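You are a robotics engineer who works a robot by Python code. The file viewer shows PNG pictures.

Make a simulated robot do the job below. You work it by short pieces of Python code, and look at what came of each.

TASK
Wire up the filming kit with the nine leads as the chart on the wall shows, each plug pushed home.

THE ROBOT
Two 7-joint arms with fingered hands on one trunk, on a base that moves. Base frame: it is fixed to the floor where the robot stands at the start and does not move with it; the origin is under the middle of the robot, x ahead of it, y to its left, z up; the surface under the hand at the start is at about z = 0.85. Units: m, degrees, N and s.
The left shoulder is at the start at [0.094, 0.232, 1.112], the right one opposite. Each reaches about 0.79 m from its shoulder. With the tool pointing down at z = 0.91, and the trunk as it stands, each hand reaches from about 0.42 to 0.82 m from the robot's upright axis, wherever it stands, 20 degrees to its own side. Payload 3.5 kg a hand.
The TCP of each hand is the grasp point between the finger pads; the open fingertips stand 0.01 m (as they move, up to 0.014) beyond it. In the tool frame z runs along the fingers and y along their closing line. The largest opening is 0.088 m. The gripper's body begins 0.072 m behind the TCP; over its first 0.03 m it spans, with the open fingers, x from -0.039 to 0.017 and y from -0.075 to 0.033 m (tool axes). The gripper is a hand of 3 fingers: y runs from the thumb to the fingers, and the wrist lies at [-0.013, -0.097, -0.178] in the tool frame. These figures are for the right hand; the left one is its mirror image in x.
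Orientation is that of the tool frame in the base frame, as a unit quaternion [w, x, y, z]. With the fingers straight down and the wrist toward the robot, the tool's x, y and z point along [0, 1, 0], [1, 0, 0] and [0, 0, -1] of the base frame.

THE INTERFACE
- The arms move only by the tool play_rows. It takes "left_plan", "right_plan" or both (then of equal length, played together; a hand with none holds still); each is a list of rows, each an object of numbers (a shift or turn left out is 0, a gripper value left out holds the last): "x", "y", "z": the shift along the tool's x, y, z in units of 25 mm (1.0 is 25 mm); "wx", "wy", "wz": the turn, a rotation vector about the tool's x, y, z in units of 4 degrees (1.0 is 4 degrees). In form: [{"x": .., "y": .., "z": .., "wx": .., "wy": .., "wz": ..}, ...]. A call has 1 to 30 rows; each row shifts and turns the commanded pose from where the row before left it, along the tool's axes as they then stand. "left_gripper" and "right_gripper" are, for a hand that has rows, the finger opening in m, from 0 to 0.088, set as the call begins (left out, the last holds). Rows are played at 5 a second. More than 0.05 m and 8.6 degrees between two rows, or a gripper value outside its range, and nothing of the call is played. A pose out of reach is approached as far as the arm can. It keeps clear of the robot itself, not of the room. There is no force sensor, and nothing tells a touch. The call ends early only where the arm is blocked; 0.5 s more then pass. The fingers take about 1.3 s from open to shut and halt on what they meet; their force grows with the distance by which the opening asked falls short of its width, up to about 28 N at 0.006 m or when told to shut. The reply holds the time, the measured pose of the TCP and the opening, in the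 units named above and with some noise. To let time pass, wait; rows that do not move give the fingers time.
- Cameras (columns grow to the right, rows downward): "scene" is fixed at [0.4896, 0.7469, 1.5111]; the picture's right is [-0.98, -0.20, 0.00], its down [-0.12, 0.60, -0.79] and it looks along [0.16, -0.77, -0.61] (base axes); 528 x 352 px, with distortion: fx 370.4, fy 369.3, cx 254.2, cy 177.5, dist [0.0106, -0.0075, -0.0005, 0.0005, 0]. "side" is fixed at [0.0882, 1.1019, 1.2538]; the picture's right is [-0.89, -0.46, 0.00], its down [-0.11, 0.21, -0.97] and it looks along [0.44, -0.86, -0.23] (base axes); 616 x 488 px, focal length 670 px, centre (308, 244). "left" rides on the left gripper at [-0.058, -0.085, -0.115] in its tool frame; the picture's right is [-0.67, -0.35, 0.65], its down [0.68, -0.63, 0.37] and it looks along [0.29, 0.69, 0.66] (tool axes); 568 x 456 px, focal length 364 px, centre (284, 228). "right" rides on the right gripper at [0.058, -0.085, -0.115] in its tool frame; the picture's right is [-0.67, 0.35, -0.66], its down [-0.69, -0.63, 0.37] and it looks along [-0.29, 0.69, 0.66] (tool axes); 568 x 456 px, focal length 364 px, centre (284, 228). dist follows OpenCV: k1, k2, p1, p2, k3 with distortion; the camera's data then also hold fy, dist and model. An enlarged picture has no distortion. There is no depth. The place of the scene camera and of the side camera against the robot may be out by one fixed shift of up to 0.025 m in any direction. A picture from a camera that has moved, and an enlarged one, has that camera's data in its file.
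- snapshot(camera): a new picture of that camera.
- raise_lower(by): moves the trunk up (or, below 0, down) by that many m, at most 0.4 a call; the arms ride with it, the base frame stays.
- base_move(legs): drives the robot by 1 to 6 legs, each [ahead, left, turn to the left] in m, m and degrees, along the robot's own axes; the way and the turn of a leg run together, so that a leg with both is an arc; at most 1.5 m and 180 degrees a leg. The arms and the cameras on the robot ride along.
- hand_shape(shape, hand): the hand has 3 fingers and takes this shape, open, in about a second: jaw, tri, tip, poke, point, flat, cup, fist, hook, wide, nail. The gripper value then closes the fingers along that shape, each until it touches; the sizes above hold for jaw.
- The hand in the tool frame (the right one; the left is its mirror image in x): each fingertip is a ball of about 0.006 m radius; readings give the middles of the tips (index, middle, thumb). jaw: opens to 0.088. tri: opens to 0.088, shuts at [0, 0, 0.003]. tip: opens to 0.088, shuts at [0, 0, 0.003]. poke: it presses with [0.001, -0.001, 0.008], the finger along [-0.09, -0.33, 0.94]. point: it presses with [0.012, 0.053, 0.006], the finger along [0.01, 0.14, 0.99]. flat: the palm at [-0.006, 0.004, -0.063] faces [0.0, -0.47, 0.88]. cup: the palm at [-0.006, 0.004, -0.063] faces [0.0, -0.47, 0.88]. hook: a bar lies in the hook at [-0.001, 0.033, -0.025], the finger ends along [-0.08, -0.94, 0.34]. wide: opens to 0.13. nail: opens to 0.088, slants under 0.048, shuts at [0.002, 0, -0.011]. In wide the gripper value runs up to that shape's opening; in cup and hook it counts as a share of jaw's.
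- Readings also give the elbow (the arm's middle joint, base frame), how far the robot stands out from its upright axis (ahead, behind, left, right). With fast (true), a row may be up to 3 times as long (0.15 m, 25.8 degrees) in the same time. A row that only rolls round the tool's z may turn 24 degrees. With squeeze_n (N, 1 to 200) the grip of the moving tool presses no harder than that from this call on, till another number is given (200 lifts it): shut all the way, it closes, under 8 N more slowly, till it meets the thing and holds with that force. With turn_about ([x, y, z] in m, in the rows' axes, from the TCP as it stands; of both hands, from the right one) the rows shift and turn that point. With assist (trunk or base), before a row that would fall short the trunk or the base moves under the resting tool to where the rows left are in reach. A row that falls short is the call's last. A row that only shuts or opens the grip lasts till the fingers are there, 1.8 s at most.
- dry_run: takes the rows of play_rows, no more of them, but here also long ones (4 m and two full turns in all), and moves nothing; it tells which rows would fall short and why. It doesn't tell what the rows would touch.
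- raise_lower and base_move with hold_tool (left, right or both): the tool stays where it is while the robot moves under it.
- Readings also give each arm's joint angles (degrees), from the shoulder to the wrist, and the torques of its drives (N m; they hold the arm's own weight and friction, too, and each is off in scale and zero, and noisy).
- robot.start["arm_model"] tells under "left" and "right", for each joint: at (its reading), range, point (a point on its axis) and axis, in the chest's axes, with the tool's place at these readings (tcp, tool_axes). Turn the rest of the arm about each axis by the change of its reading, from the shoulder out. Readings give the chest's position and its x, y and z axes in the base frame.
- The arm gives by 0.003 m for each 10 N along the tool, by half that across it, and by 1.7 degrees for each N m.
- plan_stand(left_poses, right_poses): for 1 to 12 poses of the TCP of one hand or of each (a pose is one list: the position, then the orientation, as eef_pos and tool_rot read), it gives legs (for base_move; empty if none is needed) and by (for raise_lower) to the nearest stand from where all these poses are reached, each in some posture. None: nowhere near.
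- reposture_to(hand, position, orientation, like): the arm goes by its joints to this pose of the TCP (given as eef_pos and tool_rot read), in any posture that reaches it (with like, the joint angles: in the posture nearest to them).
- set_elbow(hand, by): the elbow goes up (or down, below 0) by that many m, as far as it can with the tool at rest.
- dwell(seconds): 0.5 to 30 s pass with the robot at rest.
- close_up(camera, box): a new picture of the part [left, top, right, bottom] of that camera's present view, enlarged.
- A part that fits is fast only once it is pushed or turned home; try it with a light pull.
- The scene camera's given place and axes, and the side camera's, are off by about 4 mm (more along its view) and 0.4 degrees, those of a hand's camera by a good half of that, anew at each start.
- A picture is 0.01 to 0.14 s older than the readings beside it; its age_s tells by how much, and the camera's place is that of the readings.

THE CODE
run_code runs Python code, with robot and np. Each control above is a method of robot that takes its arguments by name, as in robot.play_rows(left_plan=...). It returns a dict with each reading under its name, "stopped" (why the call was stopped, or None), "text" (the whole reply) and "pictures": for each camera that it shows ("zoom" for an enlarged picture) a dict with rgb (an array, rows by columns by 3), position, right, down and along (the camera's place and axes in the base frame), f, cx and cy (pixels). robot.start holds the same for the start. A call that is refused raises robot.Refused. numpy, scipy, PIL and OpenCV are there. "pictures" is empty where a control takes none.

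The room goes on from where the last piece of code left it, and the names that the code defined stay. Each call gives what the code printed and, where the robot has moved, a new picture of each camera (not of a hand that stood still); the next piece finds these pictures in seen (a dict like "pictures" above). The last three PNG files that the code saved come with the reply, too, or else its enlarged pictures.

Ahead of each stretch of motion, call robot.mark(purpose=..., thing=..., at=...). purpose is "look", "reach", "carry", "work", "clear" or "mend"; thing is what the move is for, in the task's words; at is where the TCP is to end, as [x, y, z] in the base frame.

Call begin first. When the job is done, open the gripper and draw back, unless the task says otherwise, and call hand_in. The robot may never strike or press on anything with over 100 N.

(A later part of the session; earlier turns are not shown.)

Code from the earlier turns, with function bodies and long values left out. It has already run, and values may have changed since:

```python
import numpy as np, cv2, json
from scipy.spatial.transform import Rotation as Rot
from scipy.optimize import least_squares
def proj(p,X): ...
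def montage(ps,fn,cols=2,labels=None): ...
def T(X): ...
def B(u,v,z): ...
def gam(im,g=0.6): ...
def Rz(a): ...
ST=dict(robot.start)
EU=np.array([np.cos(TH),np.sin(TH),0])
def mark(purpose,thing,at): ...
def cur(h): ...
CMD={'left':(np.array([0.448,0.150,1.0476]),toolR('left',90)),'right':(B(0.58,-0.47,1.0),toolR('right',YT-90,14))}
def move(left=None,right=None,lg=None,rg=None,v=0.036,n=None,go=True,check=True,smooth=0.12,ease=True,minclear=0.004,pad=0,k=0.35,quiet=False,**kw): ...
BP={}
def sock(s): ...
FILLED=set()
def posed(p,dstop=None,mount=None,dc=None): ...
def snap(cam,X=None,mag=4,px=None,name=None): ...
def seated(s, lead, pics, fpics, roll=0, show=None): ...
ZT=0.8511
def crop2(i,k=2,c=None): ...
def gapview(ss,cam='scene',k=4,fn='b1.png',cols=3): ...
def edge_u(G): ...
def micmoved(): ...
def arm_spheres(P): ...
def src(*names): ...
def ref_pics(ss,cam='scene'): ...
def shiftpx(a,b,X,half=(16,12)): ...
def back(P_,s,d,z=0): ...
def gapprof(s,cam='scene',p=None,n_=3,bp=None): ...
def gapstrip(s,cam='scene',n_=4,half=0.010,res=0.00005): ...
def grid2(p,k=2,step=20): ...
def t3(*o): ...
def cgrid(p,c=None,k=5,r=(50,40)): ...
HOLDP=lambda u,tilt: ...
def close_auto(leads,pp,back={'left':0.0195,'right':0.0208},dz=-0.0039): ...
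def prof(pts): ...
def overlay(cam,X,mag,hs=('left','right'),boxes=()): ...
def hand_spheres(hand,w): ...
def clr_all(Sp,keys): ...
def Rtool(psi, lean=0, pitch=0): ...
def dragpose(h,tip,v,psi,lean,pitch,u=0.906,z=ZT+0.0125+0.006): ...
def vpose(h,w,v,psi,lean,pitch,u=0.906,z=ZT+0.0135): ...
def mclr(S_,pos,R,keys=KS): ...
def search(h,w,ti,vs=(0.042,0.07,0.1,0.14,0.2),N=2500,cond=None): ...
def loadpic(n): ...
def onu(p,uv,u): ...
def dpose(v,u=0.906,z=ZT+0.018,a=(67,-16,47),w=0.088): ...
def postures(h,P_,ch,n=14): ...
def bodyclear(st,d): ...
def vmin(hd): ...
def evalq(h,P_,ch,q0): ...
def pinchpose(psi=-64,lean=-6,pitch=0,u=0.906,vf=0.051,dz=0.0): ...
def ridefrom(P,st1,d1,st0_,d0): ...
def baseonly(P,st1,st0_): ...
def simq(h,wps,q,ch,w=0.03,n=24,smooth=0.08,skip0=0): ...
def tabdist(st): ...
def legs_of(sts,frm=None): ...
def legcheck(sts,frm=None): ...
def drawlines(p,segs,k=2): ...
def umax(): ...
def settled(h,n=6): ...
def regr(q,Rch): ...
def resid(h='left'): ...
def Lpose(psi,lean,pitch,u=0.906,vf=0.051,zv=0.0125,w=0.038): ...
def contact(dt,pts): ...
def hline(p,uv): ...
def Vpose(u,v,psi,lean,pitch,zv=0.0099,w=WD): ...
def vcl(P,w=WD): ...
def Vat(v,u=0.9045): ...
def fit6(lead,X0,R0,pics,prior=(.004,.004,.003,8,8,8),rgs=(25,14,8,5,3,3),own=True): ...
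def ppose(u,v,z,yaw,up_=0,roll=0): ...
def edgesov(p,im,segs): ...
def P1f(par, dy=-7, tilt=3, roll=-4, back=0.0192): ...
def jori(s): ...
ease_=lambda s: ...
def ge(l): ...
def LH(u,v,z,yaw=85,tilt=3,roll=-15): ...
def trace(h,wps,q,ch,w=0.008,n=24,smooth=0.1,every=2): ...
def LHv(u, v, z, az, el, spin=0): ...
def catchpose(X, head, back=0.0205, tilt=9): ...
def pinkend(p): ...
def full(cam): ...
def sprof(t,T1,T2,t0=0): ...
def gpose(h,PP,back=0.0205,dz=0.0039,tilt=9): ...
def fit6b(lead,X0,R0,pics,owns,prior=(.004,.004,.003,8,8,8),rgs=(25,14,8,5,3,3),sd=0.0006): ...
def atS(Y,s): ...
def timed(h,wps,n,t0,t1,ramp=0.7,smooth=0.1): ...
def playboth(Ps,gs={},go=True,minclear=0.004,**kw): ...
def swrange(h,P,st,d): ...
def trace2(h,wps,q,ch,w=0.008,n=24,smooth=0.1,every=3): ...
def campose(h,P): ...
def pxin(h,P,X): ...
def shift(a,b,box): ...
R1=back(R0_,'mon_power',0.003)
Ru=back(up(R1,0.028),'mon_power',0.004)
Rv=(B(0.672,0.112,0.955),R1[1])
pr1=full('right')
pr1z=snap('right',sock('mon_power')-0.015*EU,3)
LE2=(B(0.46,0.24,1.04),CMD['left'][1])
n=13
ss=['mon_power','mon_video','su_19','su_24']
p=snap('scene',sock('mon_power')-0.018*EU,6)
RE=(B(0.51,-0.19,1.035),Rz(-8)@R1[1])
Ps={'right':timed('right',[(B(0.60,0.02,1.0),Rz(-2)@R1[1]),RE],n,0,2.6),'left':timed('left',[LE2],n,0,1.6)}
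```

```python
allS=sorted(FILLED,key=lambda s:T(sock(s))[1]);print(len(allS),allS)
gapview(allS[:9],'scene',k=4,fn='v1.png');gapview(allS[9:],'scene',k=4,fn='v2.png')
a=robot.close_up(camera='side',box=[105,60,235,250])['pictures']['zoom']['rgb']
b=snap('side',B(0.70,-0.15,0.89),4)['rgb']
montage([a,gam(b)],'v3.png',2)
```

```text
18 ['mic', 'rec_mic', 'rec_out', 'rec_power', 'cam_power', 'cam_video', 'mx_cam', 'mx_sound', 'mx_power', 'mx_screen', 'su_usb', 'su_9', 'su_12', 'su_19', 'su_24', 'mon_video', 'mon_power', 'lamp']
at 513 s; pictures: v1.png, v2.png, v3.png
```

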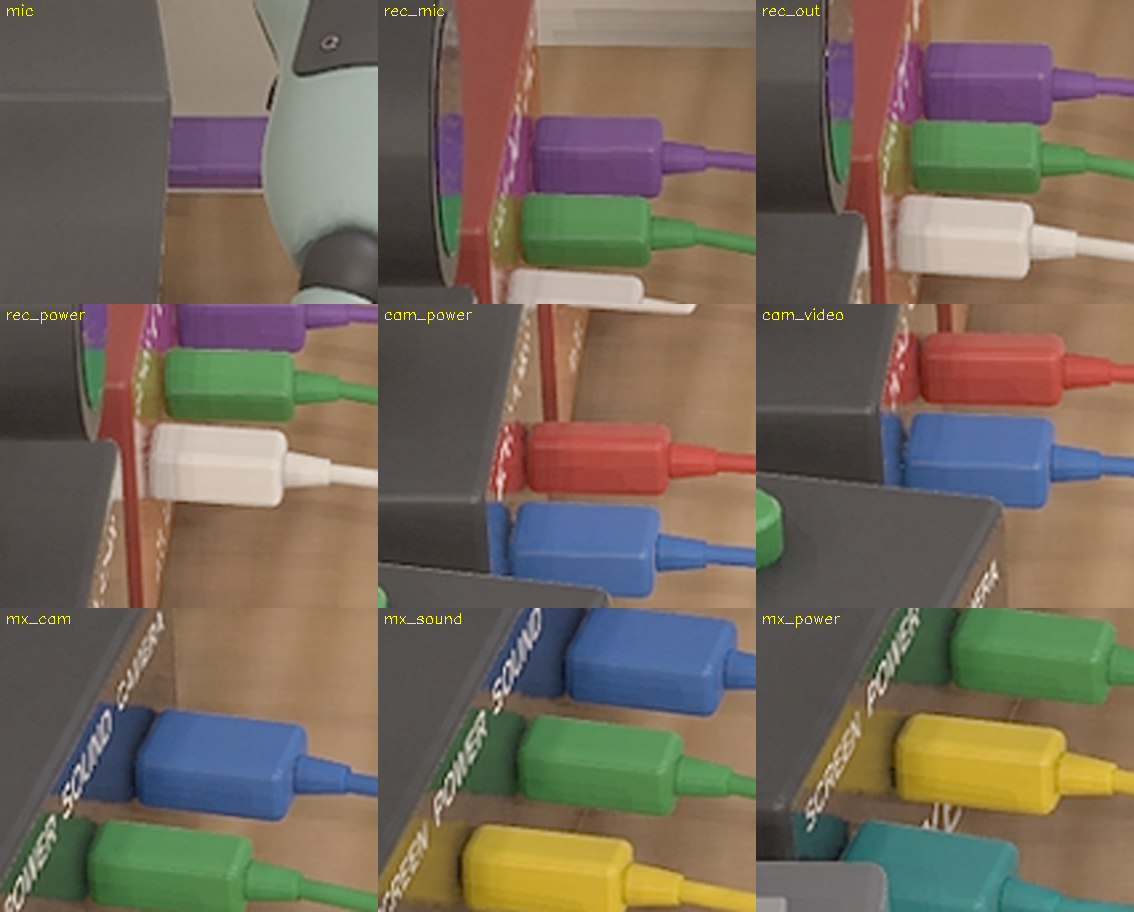

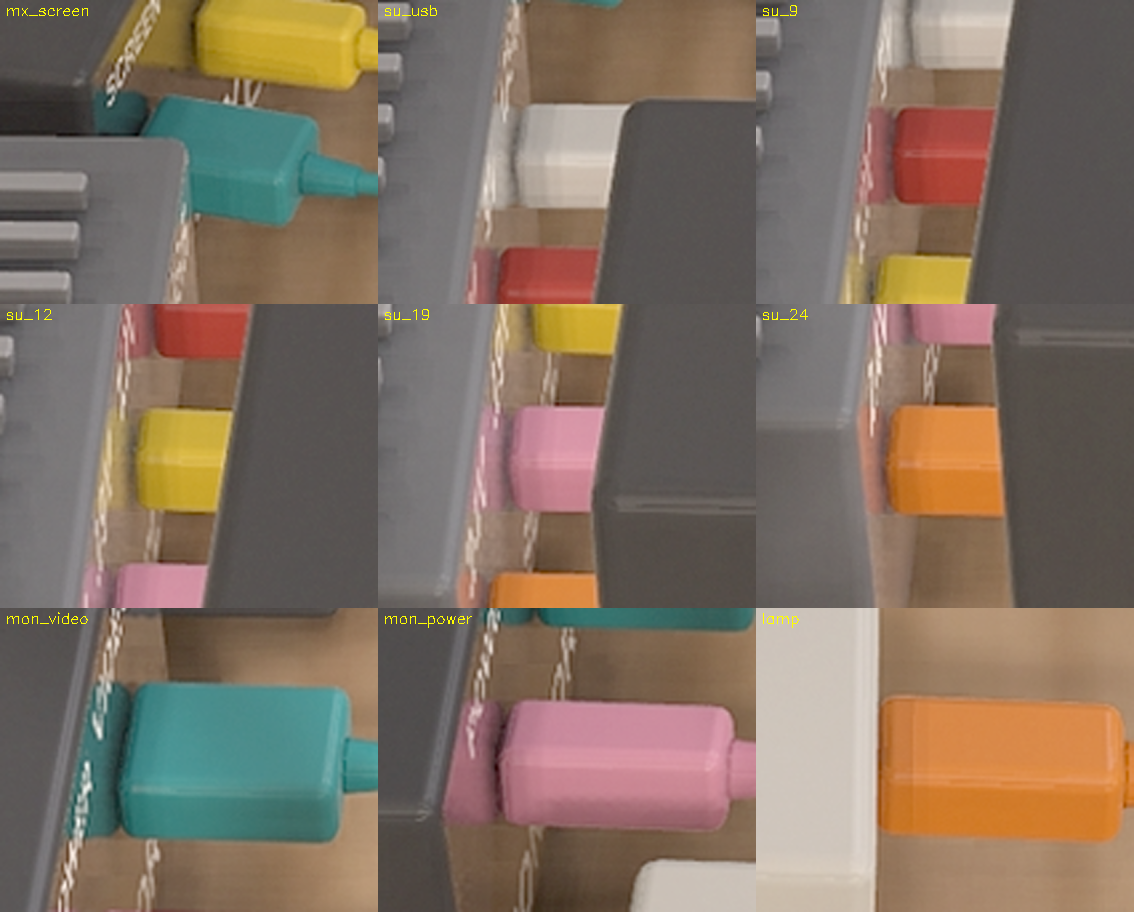

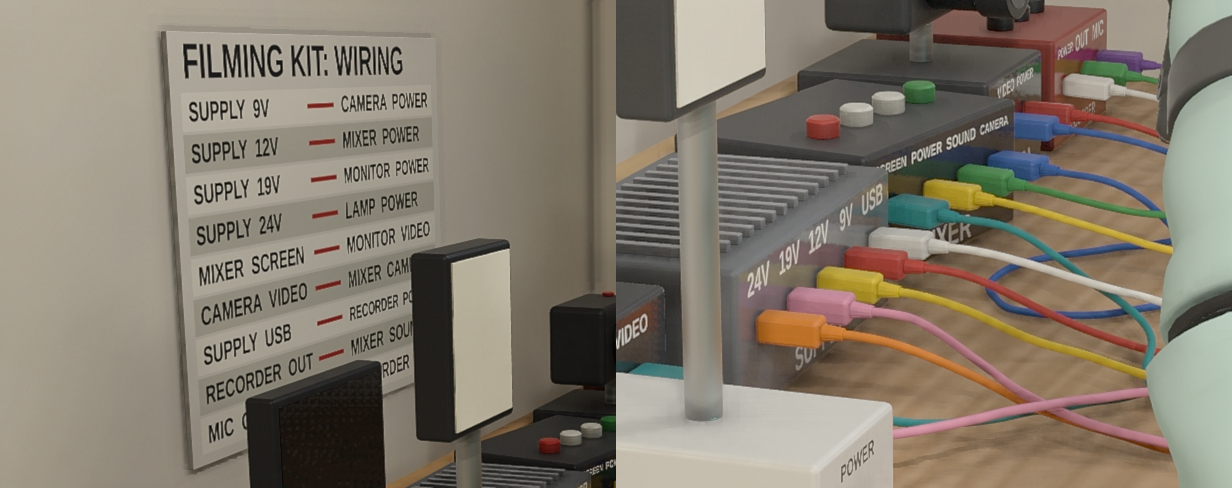

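```python
s0=robot.start['pictures']['scene']['rgb'];s1=full('scene')['rgb']
c=lambda im:cv2.resize(im[15:345,120:345],None,fx=2.4,fy=2.4,interpolation=cv2.INTER_CUBIC)
montage([c(s0),c(s1)],'v1.png',2)
print({k:v.round(4) for k,v in BP.items()})
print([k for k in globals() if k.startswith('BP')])
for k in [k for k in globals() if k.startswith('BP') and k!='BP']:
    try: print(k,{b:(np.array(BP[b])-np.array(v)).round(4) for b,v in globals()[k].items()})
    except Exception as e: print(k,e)
montage([cv2.resize(gapstrip(s,'scene'),(270,300)) for s in allS if s!='mic'],'v2.png',6)
```

```text
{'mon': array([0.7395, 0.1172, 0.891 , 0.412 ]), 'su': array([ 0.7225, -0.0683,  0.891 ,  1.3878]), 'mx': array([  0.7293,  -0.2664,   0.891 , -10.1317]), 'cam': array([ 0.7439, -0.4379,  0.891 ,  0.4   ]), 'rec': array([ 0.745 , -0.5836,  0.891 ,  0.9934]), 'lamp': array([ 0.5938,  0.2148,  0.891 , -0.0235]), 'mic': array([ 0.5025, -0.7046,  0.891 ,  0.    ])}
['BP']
at 513 s; pictures: v1.png, v2.png
```

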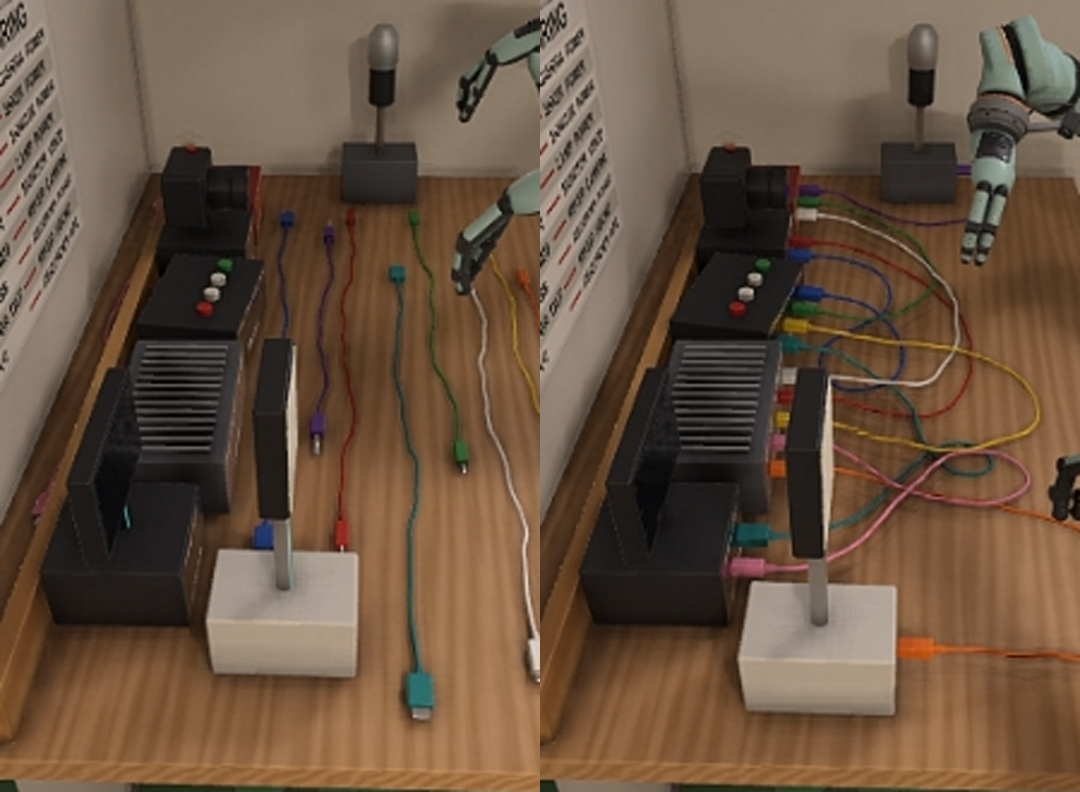

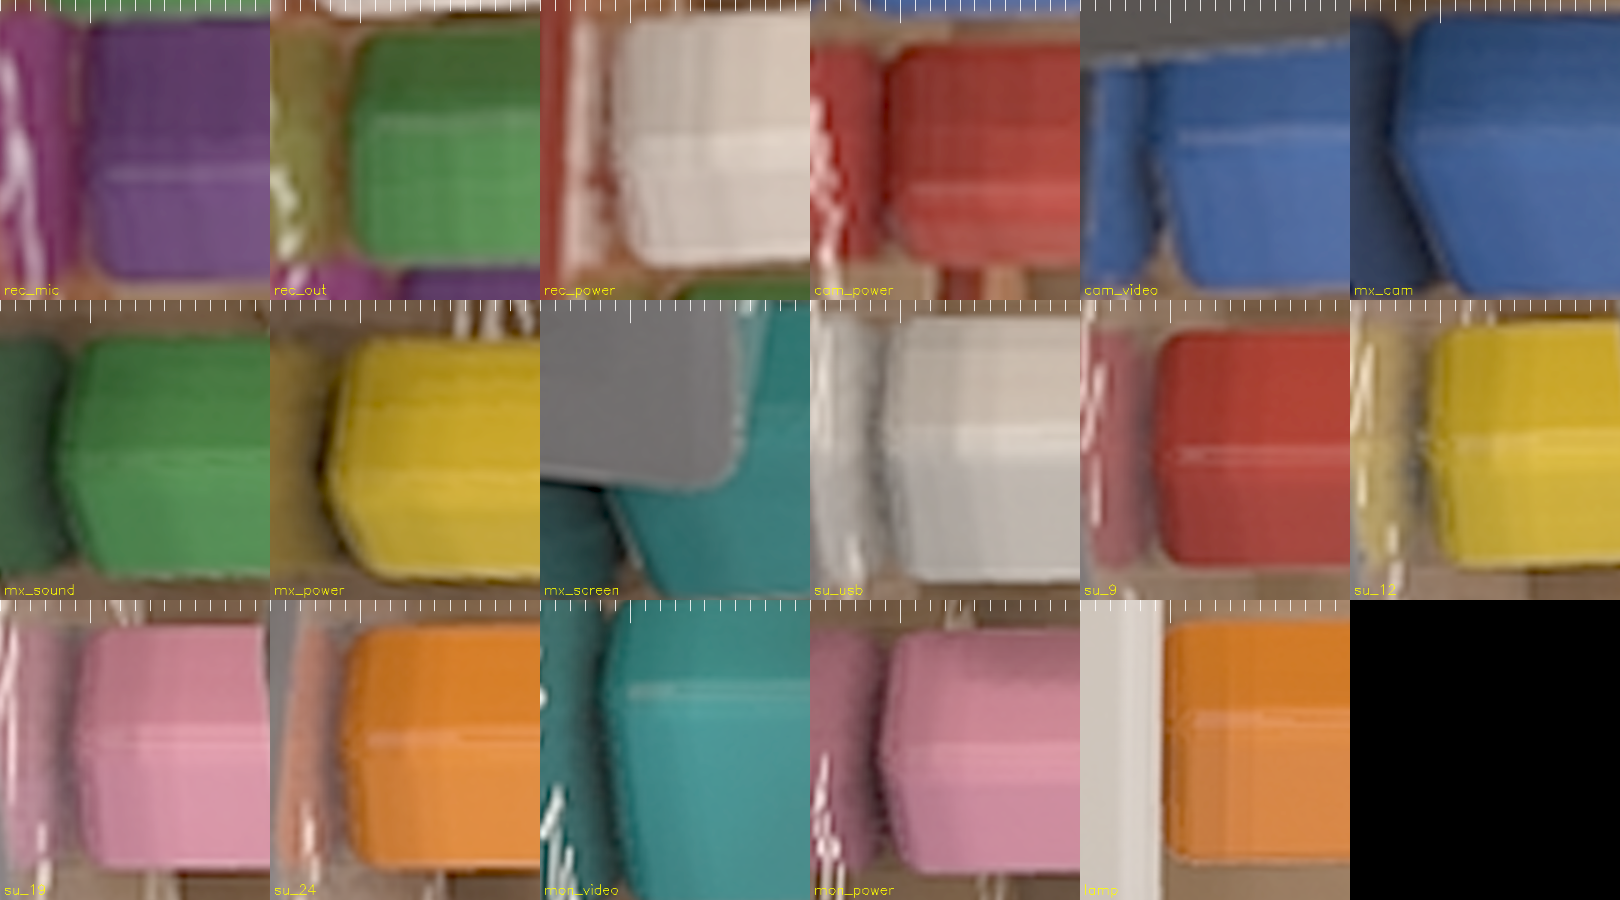

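```python
p=posed(full('scene'))
def ground(px):
    f=lambda a:proj(p,B(a[0],a[1],ZT))-px
    return least_squares(f,[0.65,0.2]).x
a=ground(np.array([356/2.4+120,675/2.4+15]));b=ground(np.array([(894-540)/2.4+120,712/2.4+15]));print('lamp shift',(b-a).round(4))
z=snap('side',sock('mic')-0.015*EU,6);z2=snap('side',sock('lamp')-0.015*EU,6)
montage([cv2.resize(crop2(gam(q['rgb']),3),(568,456)) for q in(z,z2)],'v1.png',2)
print(ST['left_width'],ST['right_width'],T(cur('left')[0]).round(3),T(cur('right')[0]).round(3))
```

```text
lamp shift [0.0015 0.0344]
0.0595 0.0617 [0.462 0.241 1.038] [ 0.51  -0.191  1.034]
at 513 s; pictures: v1.png
```

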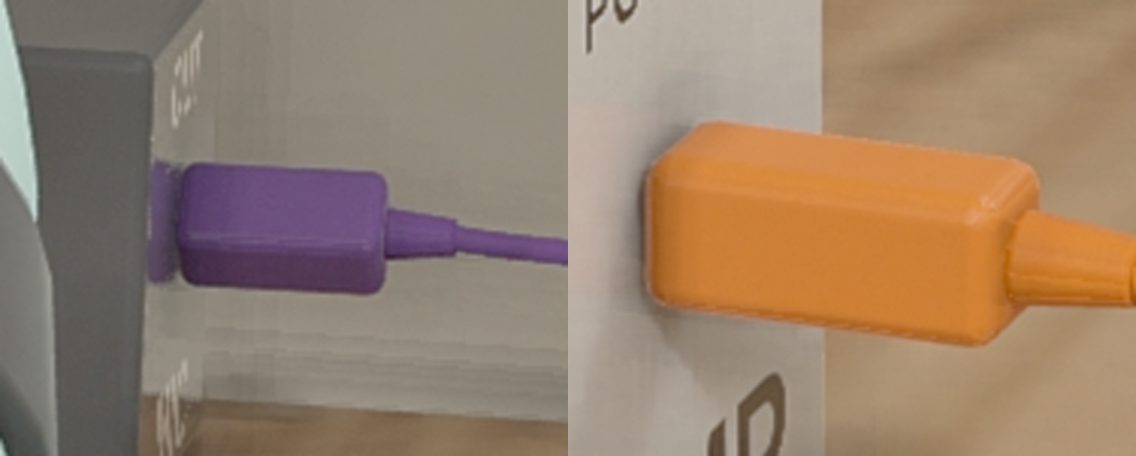

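Request:
hand_in()

```text
Handed in.
```

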